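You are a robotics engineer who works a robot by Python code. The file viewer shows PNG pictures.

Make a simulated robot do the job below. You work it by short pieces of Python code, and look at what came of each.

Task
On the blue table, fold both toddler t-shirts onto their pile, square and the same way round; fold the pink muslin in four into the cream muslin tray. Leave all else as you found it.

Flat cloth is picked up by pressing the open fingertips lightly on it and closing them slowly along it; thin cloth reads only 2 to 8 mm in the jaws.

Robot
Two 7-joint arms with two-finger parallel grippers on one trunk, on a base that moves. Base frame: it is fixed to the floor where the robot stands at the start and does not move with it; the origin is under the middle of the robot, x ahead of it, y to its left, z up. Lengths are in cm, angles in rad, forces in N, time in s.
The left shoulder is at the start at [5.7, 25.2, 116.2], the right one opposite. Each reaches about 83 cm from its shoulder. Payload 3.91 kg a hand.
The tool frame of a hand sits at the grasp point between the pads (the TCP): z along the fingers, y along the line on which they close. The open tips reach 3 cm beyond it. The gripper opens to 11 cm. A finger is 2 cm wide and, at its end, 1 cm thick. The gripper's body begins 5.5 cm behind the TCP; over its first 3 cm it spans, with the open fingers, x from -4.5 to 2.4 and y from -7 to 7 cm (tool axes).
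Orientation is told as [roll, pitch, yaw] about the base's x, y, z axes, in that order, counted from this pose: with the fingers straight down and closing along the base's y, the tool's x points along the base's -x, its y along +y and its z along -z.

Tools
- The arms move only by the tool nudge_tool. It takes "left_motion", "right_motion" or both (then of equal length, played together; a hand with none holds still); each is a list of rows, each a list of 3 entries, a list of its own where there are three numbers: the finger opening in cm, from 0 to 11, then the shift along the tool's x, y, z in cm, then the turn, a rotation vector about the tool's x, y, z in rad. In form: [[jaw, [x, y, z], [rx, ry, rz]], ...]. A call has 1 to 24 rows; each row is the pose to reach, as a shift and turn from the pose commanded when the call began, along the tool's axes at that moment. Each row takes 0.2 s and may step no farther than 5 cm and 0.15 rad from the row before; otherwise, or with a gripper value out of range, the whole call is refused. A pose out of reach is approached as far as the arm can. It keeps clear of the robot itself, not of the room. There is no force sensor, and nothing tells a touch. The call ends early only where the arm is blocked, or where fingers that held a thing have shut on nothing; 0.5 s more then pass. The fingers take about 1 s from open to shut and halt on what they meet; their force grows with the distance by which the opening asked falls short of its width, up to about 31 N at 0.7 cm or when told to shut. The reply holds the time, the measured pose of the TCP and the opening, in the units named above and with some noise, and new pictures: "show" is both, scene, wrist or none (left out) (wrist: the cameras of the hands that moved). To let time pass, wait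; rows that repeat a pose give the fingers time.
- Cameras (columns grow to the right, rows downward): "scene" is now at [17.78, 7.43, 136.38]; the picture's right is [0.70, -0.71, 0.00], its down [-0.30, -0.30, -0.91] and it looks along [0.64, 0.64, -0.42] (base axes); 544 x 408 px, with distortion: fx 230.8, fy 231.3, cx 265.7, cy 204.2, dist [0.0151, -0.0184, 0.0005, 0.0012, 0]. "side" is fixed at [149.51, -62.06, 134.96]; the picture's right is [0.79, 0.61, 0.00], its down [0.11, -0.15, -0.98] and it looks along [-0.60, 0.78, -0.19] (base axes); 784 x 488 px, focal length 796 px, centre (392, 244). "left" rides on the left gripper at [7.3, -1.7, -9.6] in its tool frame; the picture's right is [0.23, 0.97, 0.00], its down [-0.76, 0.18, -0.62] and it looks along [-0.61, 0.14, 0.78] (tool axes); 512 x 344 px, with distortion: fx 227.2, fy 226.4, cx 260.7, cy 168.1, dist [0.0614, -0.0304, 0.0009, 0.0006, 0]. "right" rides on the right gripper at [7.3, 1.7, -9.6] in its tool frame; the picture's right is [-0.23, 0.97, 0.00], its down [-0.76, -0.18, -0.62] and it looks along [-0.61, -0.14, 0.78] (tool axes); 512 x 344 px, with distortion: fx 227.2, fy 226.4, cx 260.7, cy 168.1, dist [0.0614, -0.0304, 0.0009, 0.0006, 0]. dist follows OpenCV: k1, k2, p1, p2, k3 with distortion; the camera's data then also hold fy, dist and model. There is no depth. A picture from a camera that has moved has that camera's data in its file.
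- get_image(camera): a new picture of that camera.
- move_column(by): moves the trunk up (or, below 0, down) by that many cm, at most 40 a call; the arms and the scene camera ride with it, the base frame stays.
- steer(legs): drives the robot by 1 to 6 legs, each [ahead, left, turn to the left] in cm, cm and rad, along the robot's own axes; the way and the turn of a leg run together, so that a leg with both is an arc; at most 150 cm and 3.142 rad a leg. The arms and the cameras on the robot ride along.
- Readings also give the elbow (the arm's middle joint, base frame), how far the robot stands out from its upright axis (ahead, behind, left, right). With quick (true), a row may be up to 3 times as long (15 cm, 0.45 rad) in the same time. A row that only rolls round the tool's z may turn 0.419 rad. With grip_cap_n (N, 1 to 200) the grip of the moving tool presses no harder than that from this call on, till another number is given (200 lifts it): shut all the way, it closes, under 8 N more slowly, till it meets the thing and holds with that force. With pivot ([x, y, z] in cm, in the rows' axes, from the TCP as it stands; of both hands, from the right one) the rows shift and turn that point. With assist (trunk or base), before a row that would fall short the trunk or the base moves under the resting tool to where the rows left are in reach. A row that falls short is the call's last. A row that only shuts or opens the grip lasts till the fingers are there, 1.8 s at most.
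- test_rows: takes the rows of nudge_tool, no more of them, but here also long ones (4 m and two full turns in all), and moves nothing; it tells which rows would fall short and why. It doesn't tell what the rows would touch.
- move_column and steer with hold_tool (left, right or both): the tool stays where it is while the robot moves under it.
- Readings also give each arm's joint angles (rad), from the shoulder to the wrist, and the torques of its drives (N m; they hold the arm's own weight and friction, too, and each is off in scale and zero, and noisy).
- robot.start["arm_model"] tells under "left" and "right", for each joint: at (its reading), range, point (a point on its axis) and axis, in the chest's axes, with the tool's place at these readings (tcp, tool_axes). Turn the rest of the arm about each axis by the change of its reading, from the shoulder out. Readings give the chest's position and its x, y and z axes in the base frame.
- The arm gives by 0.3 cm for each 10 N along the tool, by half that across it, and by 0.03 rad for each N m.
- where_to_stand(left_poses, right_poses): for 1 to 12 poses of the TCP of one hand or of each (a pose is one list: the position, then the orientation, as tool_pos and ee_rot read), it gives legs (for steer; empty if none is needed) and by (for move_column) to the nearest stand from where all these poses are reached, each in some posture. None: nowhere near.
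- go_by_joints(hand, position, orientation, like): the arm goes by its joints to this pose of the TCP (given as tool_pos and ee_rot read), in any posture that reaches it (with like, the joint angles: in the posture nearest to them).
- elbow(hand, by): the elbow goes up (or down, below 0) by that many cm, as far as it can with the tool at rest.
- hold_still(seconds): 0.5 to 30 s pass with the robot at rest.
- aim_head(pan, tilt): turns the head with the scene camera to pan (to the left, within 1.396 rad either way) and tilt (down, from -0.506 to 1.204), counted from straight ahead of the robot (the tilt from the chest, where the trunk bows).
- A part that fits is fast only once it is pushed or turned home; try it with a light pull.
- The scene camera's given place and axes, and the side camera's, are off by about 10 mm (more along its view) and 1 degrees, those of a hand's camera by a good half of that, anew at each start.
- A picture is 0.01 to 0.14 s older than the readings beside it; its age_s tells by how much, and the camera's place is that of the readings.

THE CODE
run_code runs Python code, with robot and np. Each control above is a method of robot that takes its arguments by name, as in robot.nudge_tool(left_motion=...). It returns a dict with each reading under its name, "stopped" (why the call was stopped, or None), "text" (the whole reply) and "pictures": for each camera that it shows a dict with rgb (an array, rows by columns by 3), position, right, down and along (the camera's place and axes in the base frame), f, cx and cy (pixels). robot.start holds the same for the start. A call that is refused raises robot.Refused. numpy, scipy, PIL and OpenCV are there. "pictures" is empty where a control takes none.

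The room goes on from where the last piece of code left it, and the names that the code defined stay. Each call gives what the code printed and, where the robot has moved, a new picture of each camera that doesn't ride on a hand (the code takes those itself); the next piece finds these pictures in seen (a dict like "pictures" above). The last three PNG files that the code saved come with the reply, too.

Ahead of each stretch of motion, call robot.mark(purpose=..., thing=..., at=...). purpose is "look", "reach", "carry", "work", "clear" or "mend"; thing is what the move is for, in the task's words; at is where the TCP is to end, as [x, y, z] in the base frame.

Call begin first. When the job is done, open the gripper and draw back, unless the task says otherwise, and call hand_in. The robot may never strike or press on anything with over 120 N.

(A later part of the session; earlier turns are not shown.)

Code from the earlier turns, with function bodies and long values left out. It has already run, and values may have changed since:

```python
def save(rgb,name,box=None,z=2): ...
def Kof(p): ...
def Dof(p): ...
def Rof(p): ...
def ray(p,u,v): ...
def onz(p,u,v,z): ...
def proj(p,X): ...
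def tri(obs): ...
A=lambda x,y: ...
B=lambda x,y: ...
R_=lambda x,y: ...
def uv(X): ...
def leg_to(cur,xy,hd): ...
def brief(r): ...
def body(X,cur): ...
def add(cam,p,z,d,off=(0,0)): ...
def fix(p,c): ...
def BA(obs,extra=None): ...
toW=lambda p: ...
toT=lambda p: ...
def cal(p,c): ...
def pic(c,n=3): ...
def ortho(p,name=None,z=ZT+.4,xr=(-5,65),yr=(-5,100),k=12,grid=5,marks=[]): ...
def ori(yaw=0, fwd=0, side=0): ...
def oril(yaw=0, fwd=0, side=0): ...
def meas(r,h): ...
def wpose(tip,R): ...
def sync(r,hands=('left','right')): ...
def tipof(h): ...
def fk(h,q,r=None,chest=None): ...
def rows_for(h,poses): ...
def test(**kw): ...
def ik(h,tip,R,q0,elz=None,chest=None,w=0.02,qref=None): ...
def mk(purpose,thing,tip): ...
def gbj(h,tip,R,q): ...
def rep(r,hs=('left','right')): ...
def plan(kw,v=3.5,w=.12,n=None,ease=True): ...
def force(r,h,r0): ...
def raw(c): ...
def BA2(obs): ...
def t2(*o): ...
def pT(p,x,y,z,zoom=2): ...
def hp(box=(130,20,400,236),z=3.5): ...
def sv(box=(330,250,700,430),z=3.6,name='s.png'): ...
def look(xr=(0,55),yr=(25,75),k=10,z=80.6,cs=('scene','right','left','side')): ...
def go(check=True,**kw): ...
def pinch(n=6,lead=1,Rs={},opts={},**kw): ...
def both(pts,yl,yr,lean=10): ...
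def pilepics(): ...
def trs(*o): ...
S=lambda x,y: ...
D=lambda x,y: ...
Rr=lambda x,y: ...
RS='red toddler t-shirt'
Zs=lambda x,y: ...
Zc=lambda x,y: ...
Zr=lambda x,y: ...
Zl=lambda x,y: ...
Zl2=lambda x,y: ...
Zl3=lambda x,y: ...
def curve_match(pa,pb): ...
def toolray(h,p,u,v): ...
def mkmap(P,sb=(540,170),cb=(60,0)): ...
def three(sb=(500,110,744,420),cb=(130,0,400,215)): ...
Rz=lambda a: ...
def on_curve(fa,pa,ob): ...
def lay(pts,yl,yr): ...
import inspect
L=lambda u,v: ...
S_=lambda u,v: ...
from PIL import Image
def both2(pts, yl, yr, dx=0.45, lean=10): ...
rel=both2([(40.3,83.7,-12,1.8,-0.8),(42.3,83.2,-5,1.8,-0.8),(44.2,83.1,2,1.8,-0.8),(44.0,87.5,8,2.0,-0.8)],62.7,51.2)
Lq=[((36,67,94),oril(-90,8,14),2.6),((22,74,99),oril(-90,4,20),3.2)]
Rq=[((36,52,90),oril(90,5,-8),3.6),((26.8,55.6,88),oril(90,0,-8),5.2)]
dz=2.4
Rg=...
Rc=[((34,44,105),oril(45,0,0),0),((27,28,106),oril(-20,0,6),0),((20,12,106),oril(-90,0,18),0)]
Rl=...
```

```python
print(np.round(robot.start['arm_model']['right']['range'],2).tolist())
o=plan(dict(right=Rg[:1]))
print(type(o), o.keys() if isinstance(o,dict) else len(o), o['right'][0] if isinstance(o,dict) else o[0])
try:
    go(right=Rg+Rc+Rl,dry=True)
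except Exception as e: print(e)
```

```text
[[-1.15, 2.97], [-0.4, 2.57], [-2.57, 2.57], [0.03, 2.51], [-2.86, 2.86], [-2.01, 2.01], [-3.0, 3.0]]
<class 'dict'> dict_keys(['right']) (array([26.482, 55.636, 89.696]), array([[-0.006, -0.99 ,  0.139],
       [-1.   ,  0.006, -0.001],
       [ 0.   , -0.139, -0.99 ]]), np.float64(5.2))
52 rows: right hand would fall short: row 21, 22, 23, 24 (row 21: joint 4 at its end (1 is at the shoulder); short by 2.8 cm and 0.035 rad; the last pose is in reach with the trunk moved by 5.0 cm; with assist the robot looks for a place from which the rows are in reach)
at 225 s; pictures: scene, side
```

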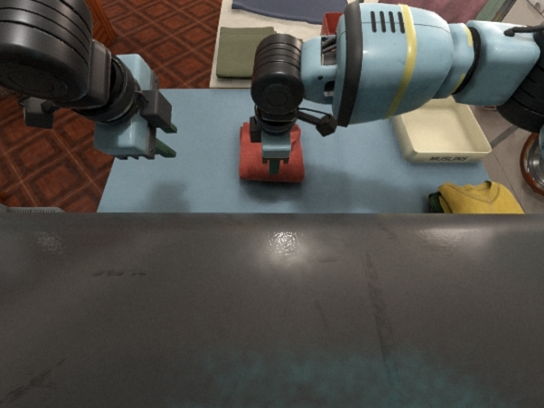

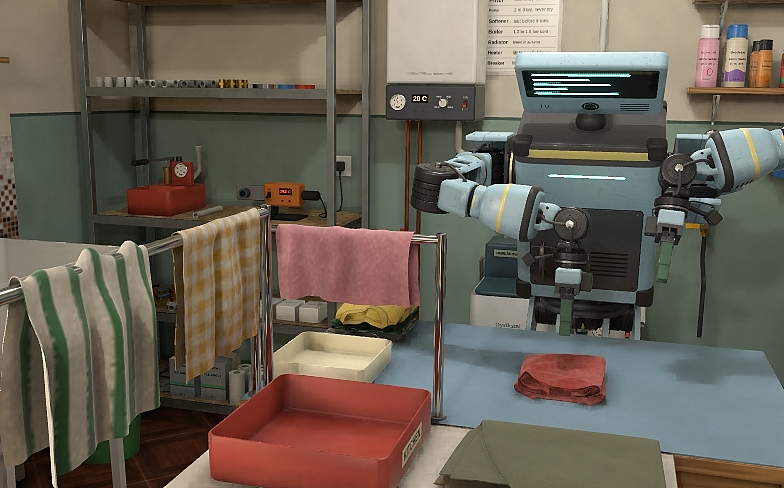

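```python
mk('reach',RS,(29.1,55.8,80.35))
r=go(right=[((27.2,55.8,83.5),oril(88,0,-8),5.2),((27.35,55.8,80.35),oril(88,0,-8),5.2)],n=[2,3])
p1=pic('right')
r=pinch(n=8,right=(29.05,55.75,80.35))
p2=pic('right')
Image.fromarray(np.hstack([p1['rgb'][20:236,130:400],p2['rgb'][20:236,130:400]]).astype(np.uint8)).resize((1620,648),Image.LANCZOS).save('h.png')
sv((470,300,680,430),6)
```

```text
right tip [27.36 55.88 80.56] err [0.01 0.08 0.21] rot [-0.002  0.001  0.002] jaw 5.04 q [ 1.86  0.22 -1.81  1.61  1.27 -1.3  -0.08] elb [ 17.  27. 111.]
t 226.1 stopped None ["right joints allow a turn about the tool's z of: [4.014, -2.967]"]
right tip [28.94 55.88 80.74] err [-0.11  0.13  0.39] rot [ 0.003 -0.001  0.004] jaw 0.81 q [ 1.85  0.21 -1.8   1.56  1.29 -1.29 -0.13] elb [ 17.  27. 111.]
t 228.2 stopped None ["right joints allow a turn about the tool's z of: [4.014, -2.793]"]
at 228 s; pictures: scene, side, h.png, s.png
```

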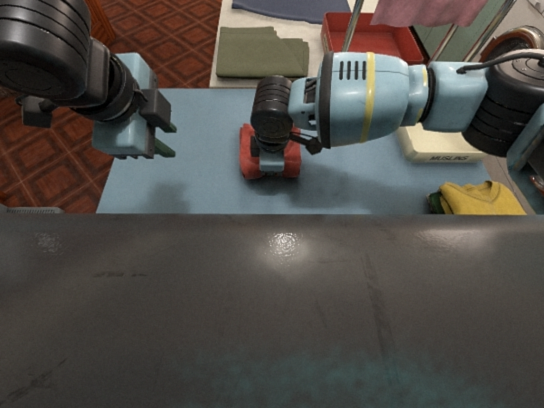

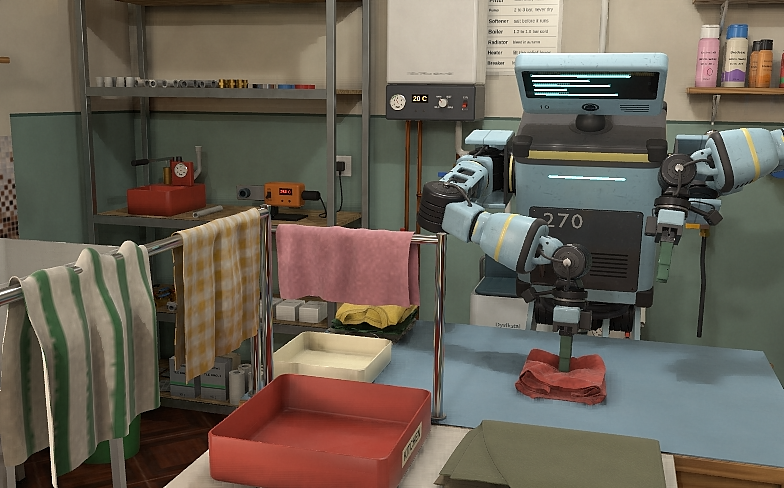

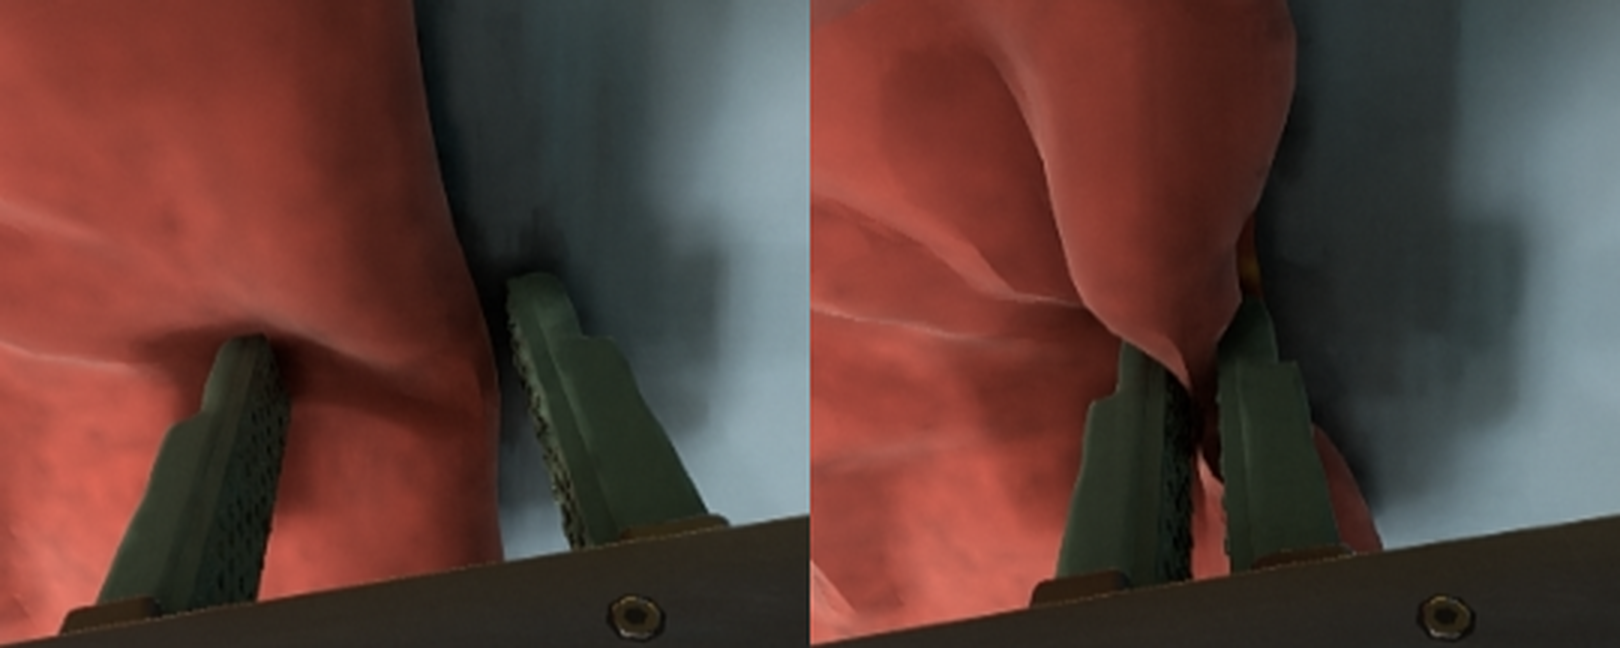

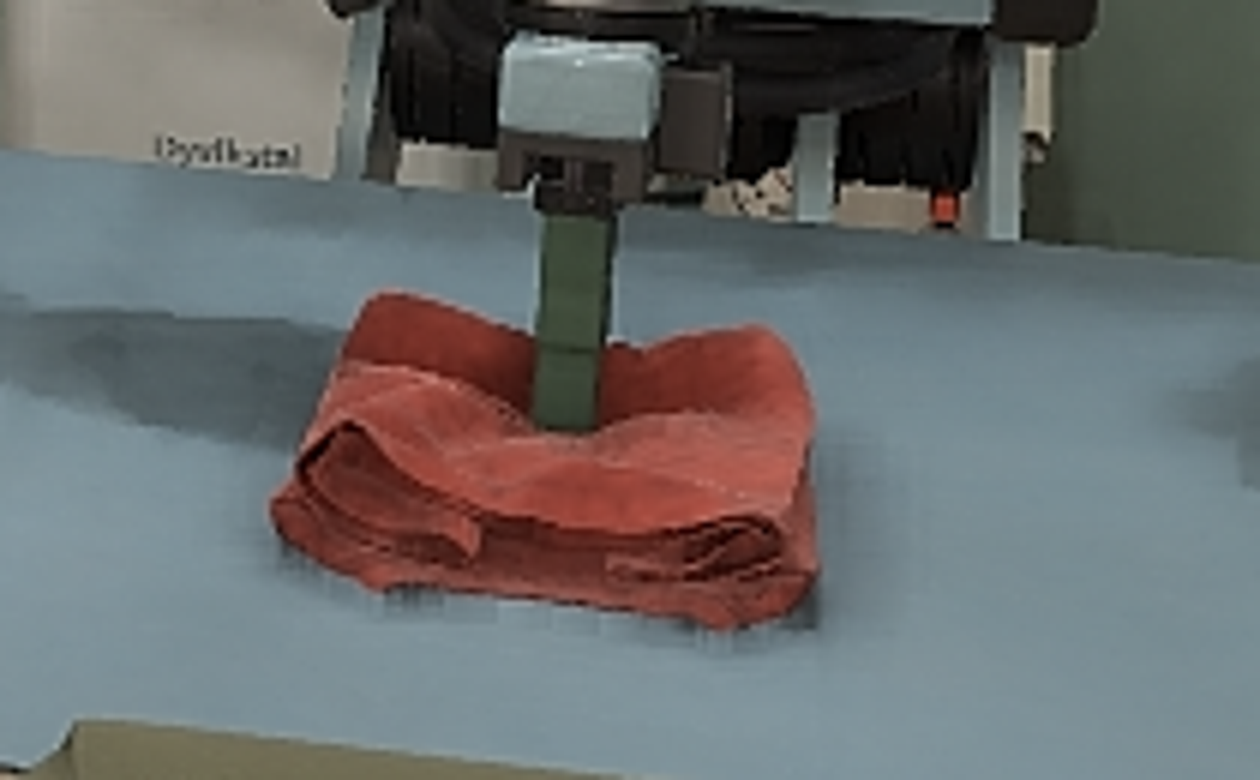

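```python
mk('carry',RS,(6.6,11.4,87.9))
r=go(right=[((30.3,55.8,86),oril(88,0,-6),0),((34,55.8,93),oril(88,0,-3),0),((38,55.6,98.5),oril(88,0,-2),0),((38.5,54,104),oril(84,0,0),0)],n=[3,3,3,3])
sv((470,200,680,430),4.5)
```

```text
right tip [ 38.51  54.01 103.99] err [ 0.01  0.01 -0.01] rot [0.    0.002 0.002] jaw 0.76 q [ 2.16  0.08 -1.54  0.98  1.69 -1.7  -0.56] elb [ 17.  32. 122.]
t 231.0 stopped None ["right joints allow a turn about the tool's z of: [3.491, -2.443]"]
at 231 s; pictures: scene, side, s.png
```

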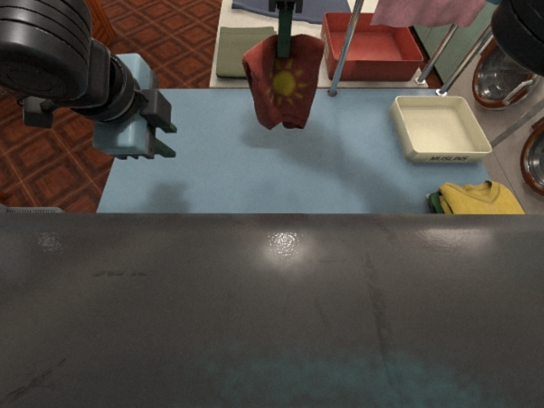

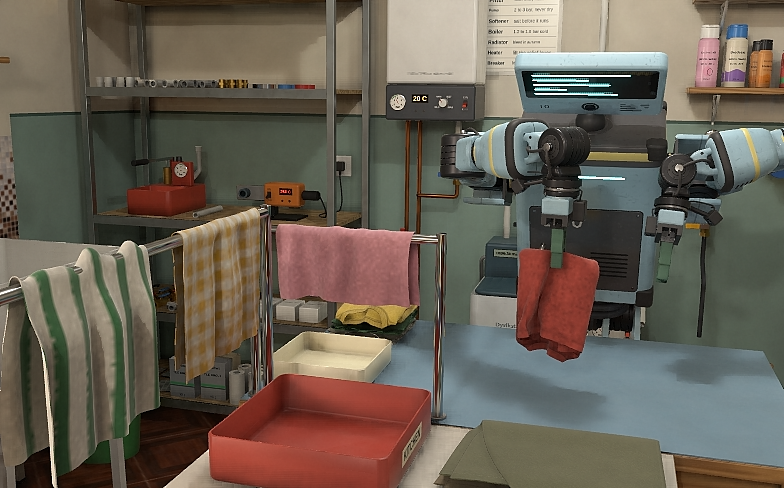

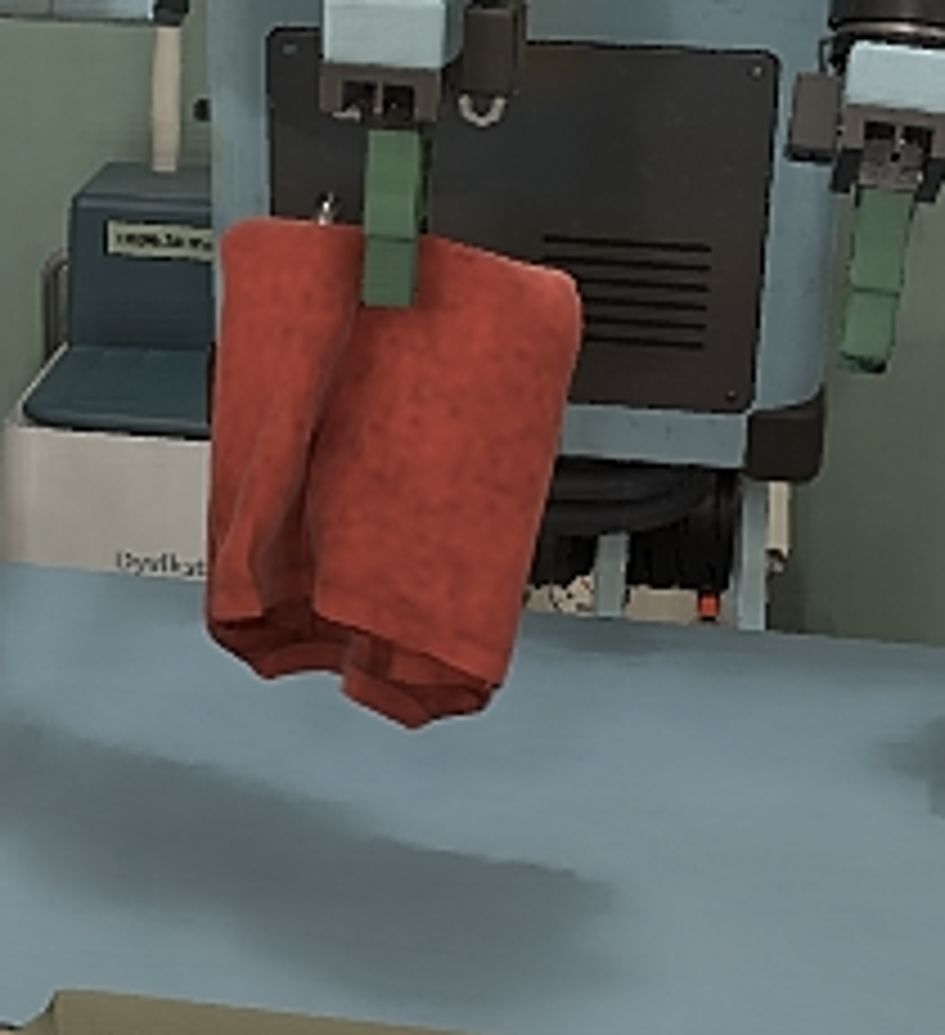

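```python
r=robot.steer(legs=[[-8.3,0,0]]); sync(r); rep(r)
print([k for k in r.keys()])
Rc=[((27,40,106),oril(35,2,0),0),((23,25,106.3),oril(-30,4,8),0),((20,12,106.3),oril(-90,5,18),0)]
Rl=[((x,11.4,z+dz),oril(-90,5,a),0) for x,z,a in [(24,101,21),(23.3,97.6,24),(17.5,95.9,29),(12,93.5,33),(8.5,89.8,37),(7.2,86.6,40),(6.6,85.5,40),(3.5,85.8,28),(0.3,86.3,16),(0.5,90,10)]]
go(right=Rc+Rl,dry=True)
```

```text
left tip [13.61 74.11 98.93] err [0. 0. 0.] rot [0. 0. 0.] jaw 3.14 q [ 2.53  0.82 -2.04  2.34  1.44 -1.18 -0.04] elb [ -1. 104. 128.]
right tip [ 30.05  54.15 103.92] err [0. 0. 0.] rot [0. 0. 0.] jaw 0.76 q [ 2.16  0.08 -1.54  0.98  1.69 -1.7  -0.56] elb [  9.  32. 122.]
t 234.7 stopped None []
['stopped', 'text', 'clock', 'left_tool_pos', 'left_ee_rot', 'left_gripper_width', 'left_joint angles', 'left_joint torques', 'left_elbow', 'right_tool_pos', 'right_ee_rot', 'right_gripper_width', 'right_joint angles', 'right_joint torques', 'right_elbow', 'trunk travel left (down, up)', 'robot x, y, heading', 'stands out', 'chest position', 'chest axes', 'head pan, tilt', 'pictures']
41 rows: every row is in reach
at 235 s; pictures: scene, side
```

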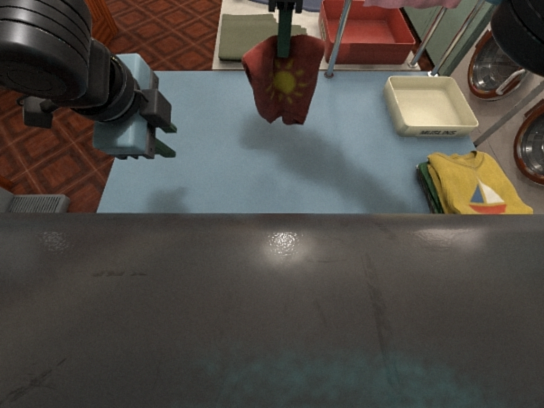

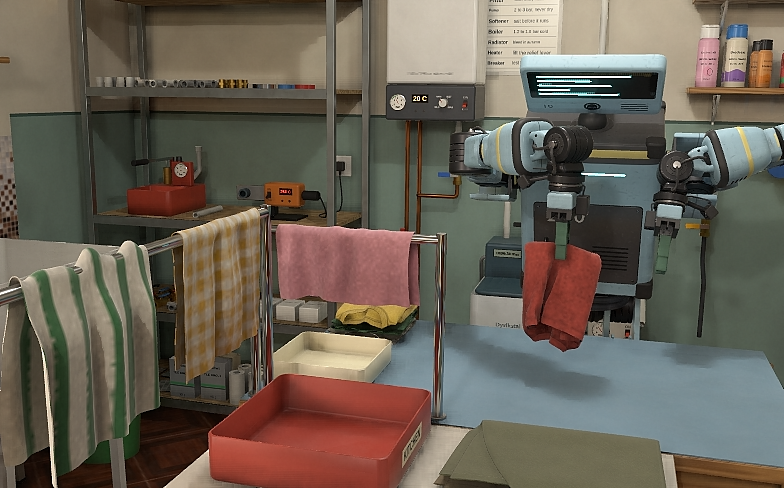

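```python
print(r['trunk travel left (down, up)'], r['stands out'])
Rc=[((27,40,106),oril(35,2,0),0),((24,25,106.3),oril(-30,4,8),0),((23,11.6,106.0),oril(-90,5,18),0)]
r=go(right=Rc,n=[5,5,6])
sv((270,170,480,380),5)
p=pic('scene'); save(p['rgb'],'c.png',(340,40,544,215),6)
p=pic('right'); save(p['rgb'],'r.png',None,2.5)
```

```text
[-42.3, 9.1] [65.0, 28.0, 55.0, 32.0]
right tip [ 22.93  11.56 106.01] err [-0.07 -0.04  0.01] rot [-0.002 -0.005 -0.002] jaw 0.45 q [ 2.25  1.24 -1.56  1.76  1.46 -1.56  2.08] elb [-11.   1. 120.]
t 244.3 stopped None ["right joints allow a turn about the tool's z of: [0.873, -5.061]"]
at 245 s; pictures: scene, side, s.png, c.png, r.png
```

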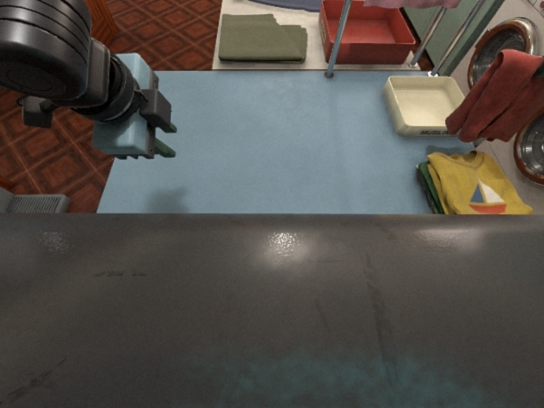

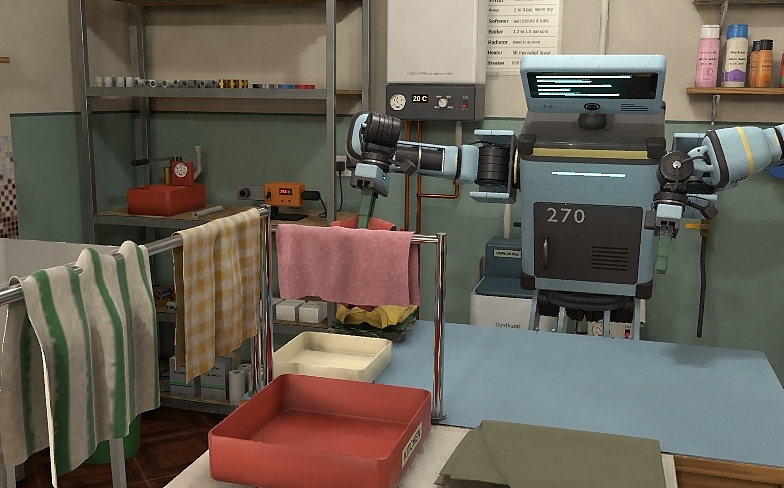

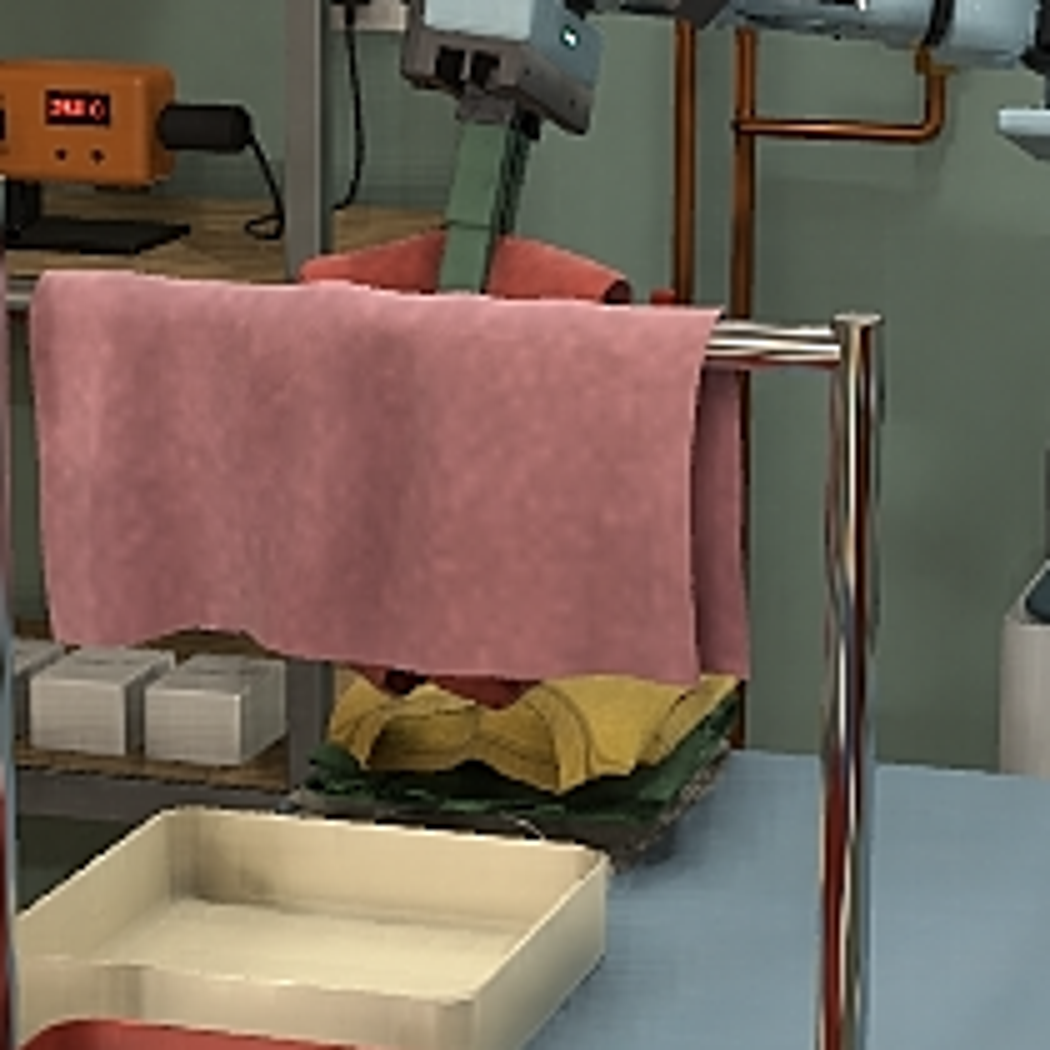

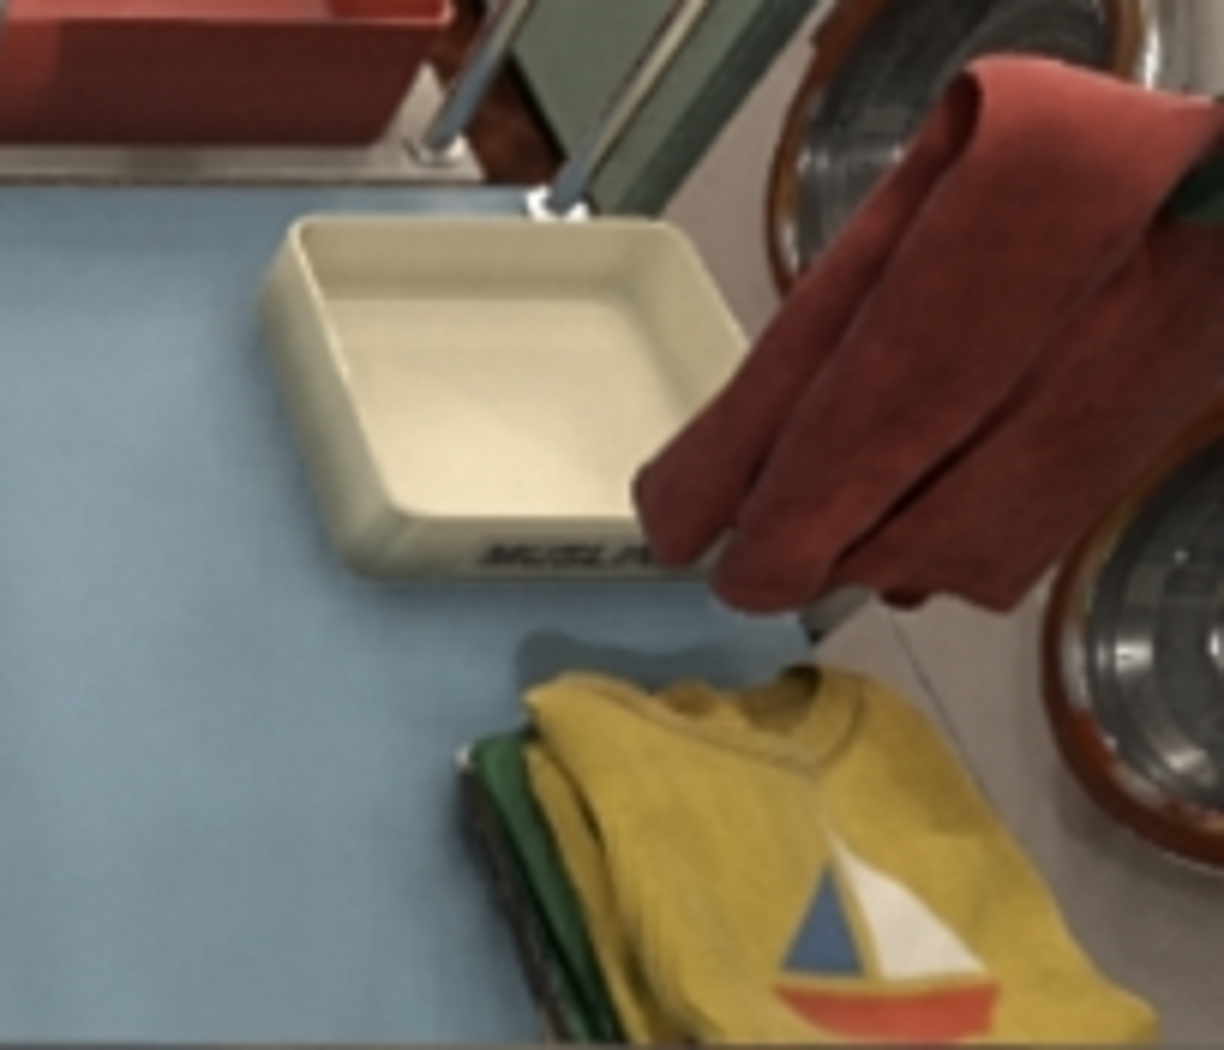

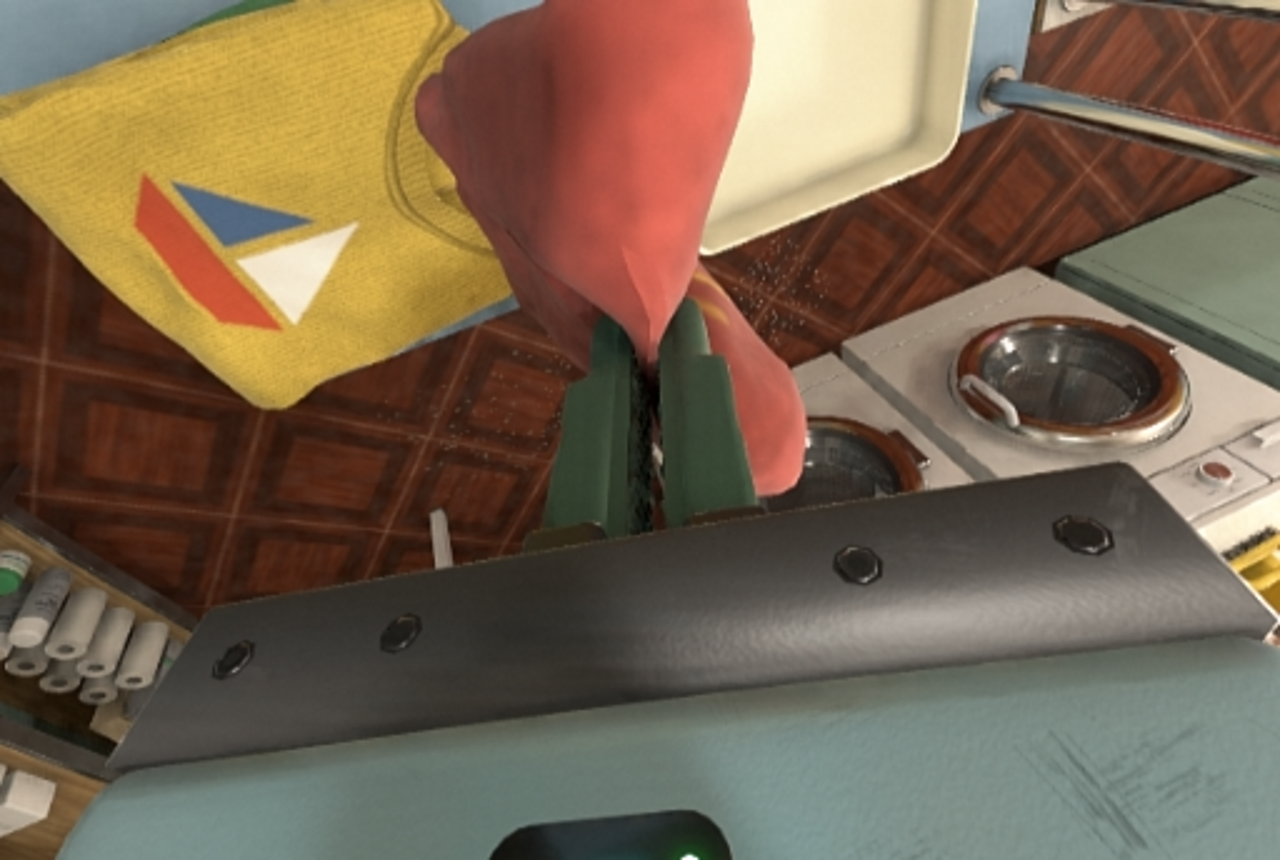

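```python
ps=pic('side'); pc=pic('scene'); pr=pic('right')
Sd=lambda u,v:(ps,270+u/5,170+v/5)
Sc=lambda u,v:(pc,340+u/6,40+v/6)
Rt=lambda u,v:(pr,u/2.5,v/2.5)
print('red low',trs(Sd(500,705),Sc(680,565)))
print('red low2',trs(Sd(400,692),Sc(905,605)))
print('red top L',trs(Sd(622,285),Sc(965,75)))
print('sail tip',trs(Sc(833,832),Rt(357,224)))
print('blue tip',trs(Sc(830,860),Rt(310,220)))
print('hull L',trs(Sc(776,988),Rt(144,174)))
print('hull R',trs(Sc(1000,985),Rt(280,329)))
print('collar',trs(Sc(810,775),Rt(388,150)))
print('y corner',trs(Sc(1150,1015),Rt(272,408)))
print('y collarL',trs(Sc(575,675),Sd(560,790)))
a=ortho(pr,None,85.5,(-3,30),(-3,30),22,grid=5); b=ortho(pc,None,85.5,(-3,30),(-3,30),22,grid=5)
Image.fromarray(np.hstack([np.array(a),np.array(b)])).save('t.png')
```

```text
red low (array([24.3, 13.7, 88. ]), [0.1, 0.1])
red low2 (array([21.4,  7.6, 88.2]), [1.2, 1.2])
red top L (array([ 24.4,  19.1, 106.8]), [0.2, 0.2])
sail tip (array([13.7, 10.4, 85.6]), [0.4, 0.4])
blue tip (array([12.1, 11.5, 86.2]), [0.2, 0.2])
hull L (array([ 7.3, 15.2, 85.8]), [0.3, 0.3])
hull R (array([ 7.4,  6.8, 85.5]), [0.3, 0.3])
collar (array([16.1, 12.6, 86.9]), [1.5, 1.5])
y corner (array([ 5.3,  3.8, 87.4]), [0.0, 0.0])
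y collarL (array([22.2, 15.8, 83.8]), [0.2, 0.2])
at 246 s; pictures: t.png
```

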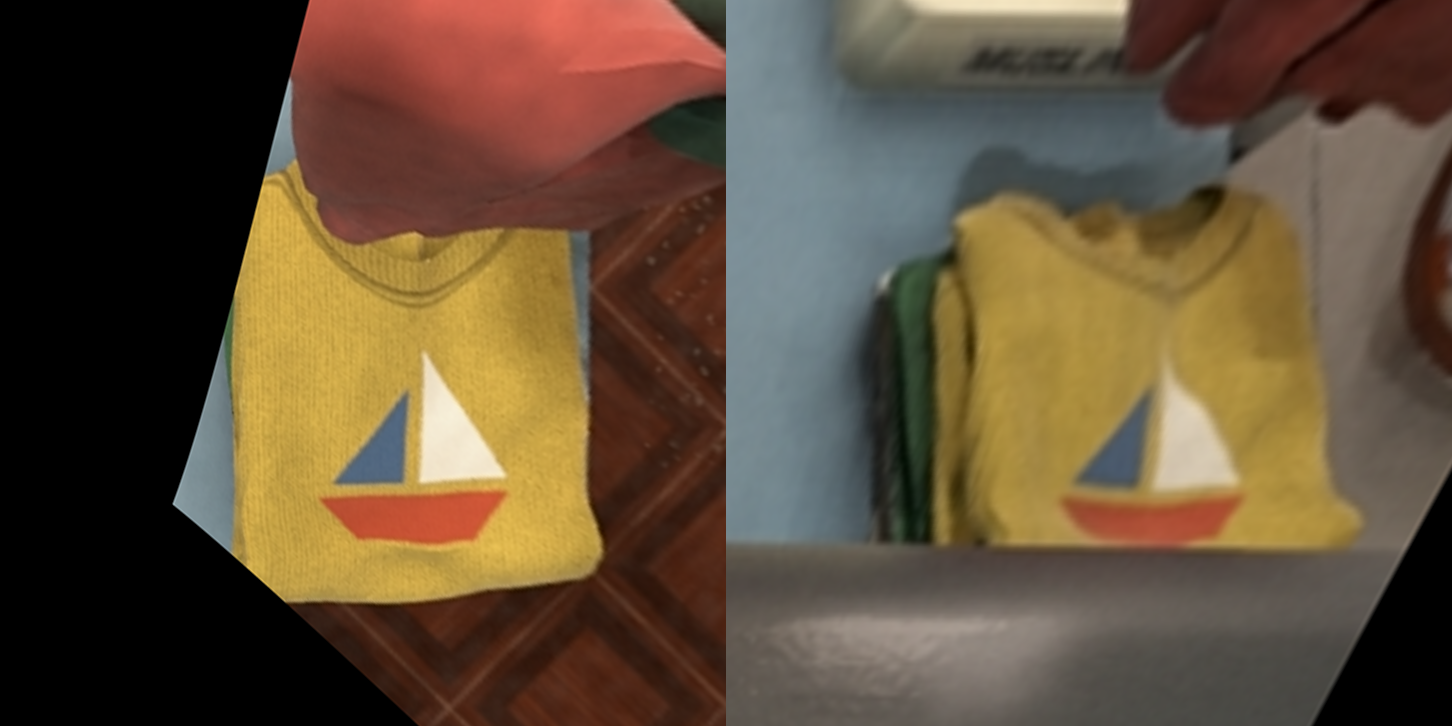

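```python
Rl=[((x,11.4,z),oril(-90,f_,a),0) for x,z,a,f_ in [(23.6,104.0,21,4),(22.8,100.9,24,3),(17.3,99.0,29,3),(11.8,96.3,33,3),(7.9,92.5,37,2),(6.3,89.3,40,2),(5.6,88.0,40,2)]]
r=go(right=Rl,n=[2,2,3,3,3,2,2])
sv((300,260,450,370),7)
p=pic('scene'); save(p['rgb'],'c.png',(380,100,544,215),7)
p=pic('right'); save(p['rgb'],'r.png',None,2.5)
```

```text
right tip [ 5.57 11.36 88.01] err [-0.03 -0.04  0.01] rot [ 0.001 -0.004 -0.002] jaw 0.45 q [ 2.    1.99 -2.05  2.44  0.66 -0.73  2.39] elb [-35.   1. 115.]
t 249.5 stopped None ["right joints allow a turn about the tool's z of: [1.222, -6.283]"]
at 250 s; pictures: scene, side, s.png, c.png, r.png
```

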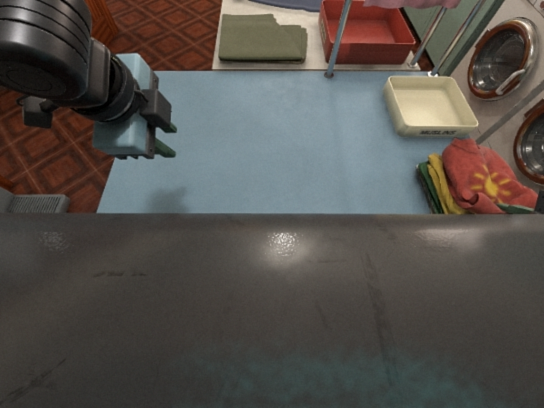

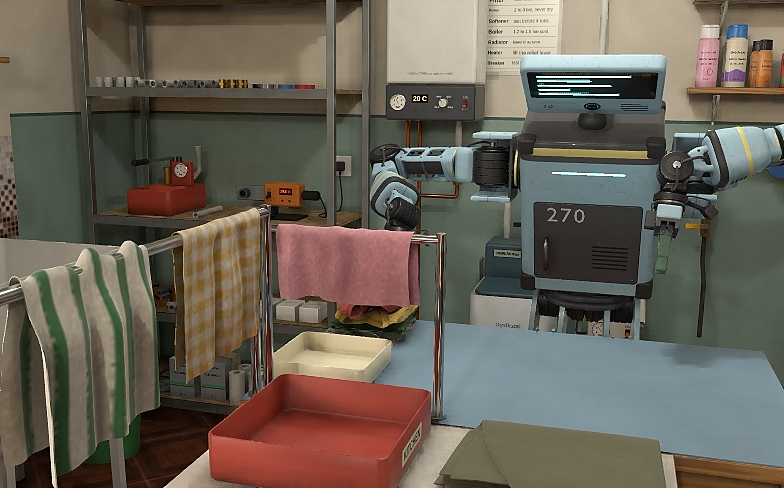

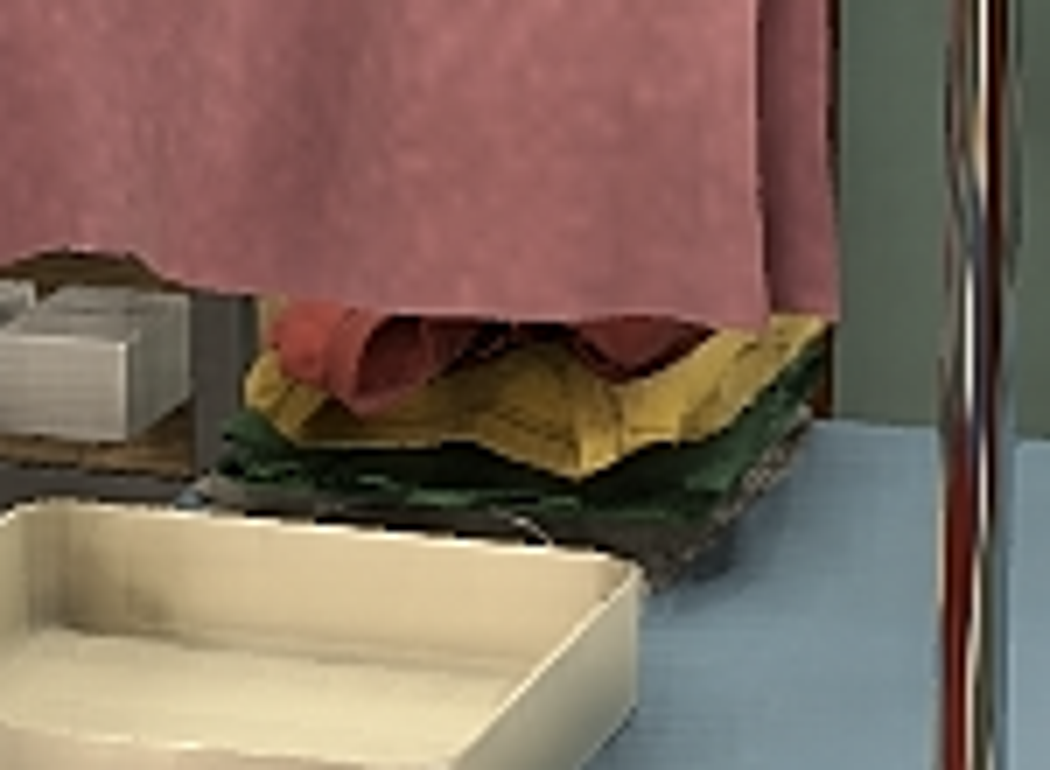

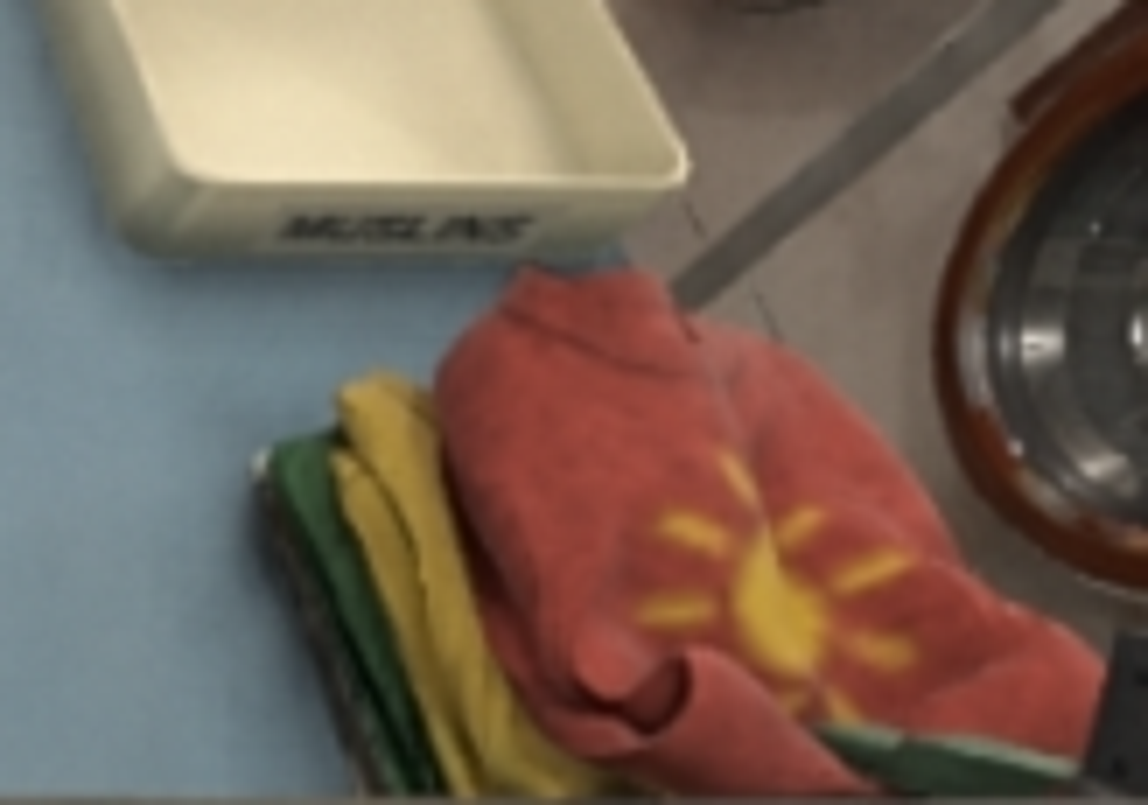

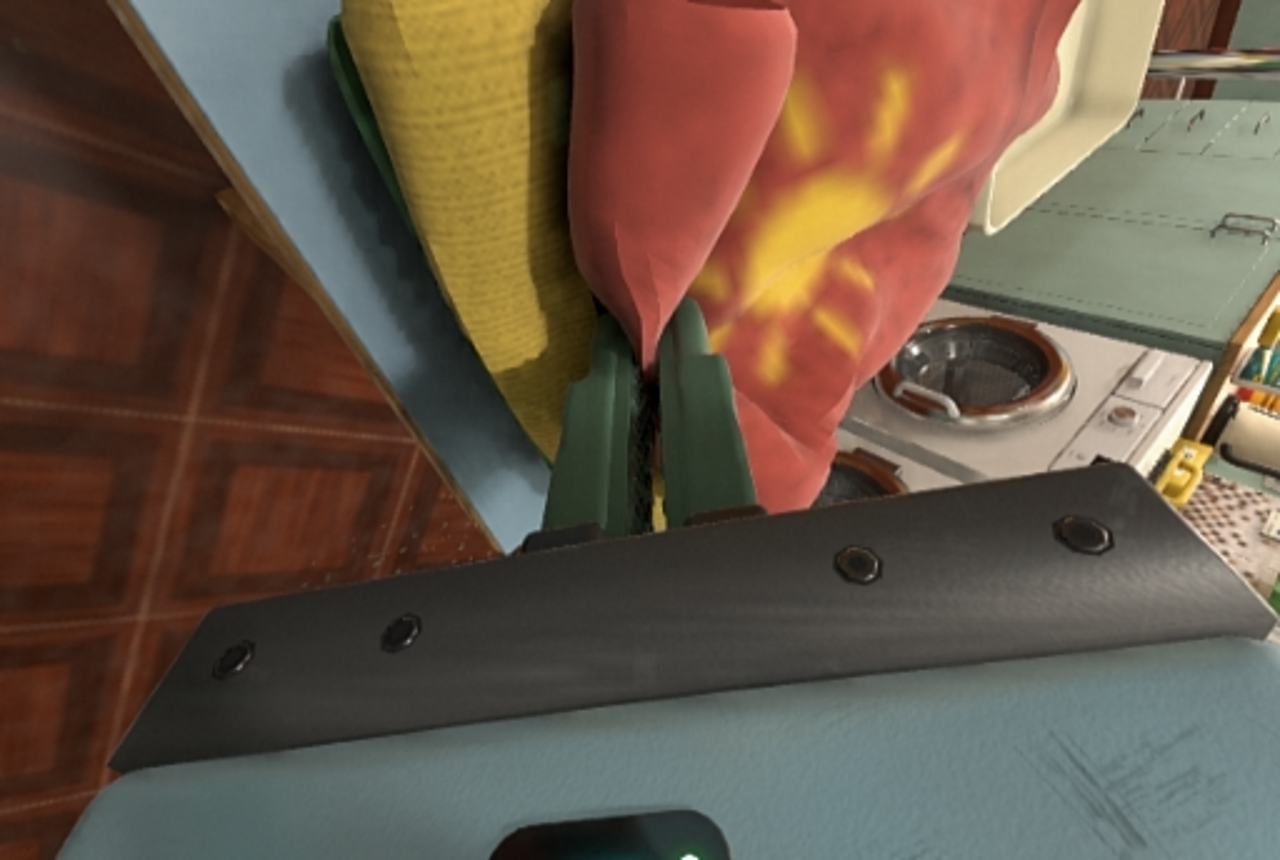

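```python
ps=pic('side'); pc=pic('scene'); pr=pic('right')
Sd=lambda u,v:(ps,300+u/7,260+v/7)
Sc=lambda u,v:(pc,380+u/7,100+v/7)
Rt=lambda u,v:(pr,u/2.5,v/2.5)
print('collar L',trs(Sd(620,380),Sc(525,265)))
print('shoulder L',trs(Sd(620,380),Sc(440,380)))
print('ray top',trs(Sc(725,452),Rt(958,140)))
print('ray UL',trs(Sc(660,520),Rt(897,68)))
print('ray L',trs(Sc(640,615),Rt(790,72)))
print('ray UR',trs(Sc(910,558),Rt(862,350)))
print('ray R',trs(Sc(912,655),Rt(772,382)))
print('corner L top',trs(Sc(690,650),Rt(790,10)))
```

```text
collar L (array([22. , 16.2, 88.1]), [1.7, 1.7])
shoulder L (array([19.7, 16.6, 86.3]), [0.2, 0.2])
ray top (array([13.4, 13.7, 91.4]), [0.2, 0.2])
ray UL (array([11.6, 15.7, 90.7]), [0.2, 0.2])
ray L (array([ 9.3, 16.4, 89.6]), [0.3, 0.3])
ray UR (array([10. ,  9.5, 91.1]), [0.2, 0.2])
ray R (array([ 7.5,  9.6, 90. ]), [0.2, 0.2])
corner L top (array([ 6.9, 17.8, 91.7]), [0.2, 0.2])
at 254 s; pictures: none, as the robot has not moved
```

```python
mk('clear',RS,(9,12,99))
W=[((5.4,11.4,88.2),oril(-90,1,40),3.2),((2.6,11.4,88.3),oril(-90,0,28),3.2),((-0.4,11.4,88.8),oril(-90,0,16),3.2),((0,11.4,93),oril(-88,0,10),3.0),((6,12,98),oril(-60,0,6),2.0),((11,12,99),oril(-25,0,3),1.5)]
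r=go(right=W,n=[3,3,3,2,4,4])
sv((300,260,450,370),7)
pc=pic('scene'); save(pc['rgb'],'c.png',(380,100,544,215),7)
pr=pic('right'); save(pr['rgb'],'r.png',None,2.5)
```

```text
right tip [10.95 11.91 98.95] err [-0.05 -0.09 -0.05] rot [ 0.001 -0.001  0.006] jaw 1.6 q [ 1.93  1.46 -1.35  1.96  1.66 -1.67  0.92] elb [-18.  -1. 116.]
t 258.4 stopped None ["right joints allow a turn about the tool's z of: [1.92, -3.84]"]
at 258 s; pictures: scene, side, s.png, c.png, r.png
```

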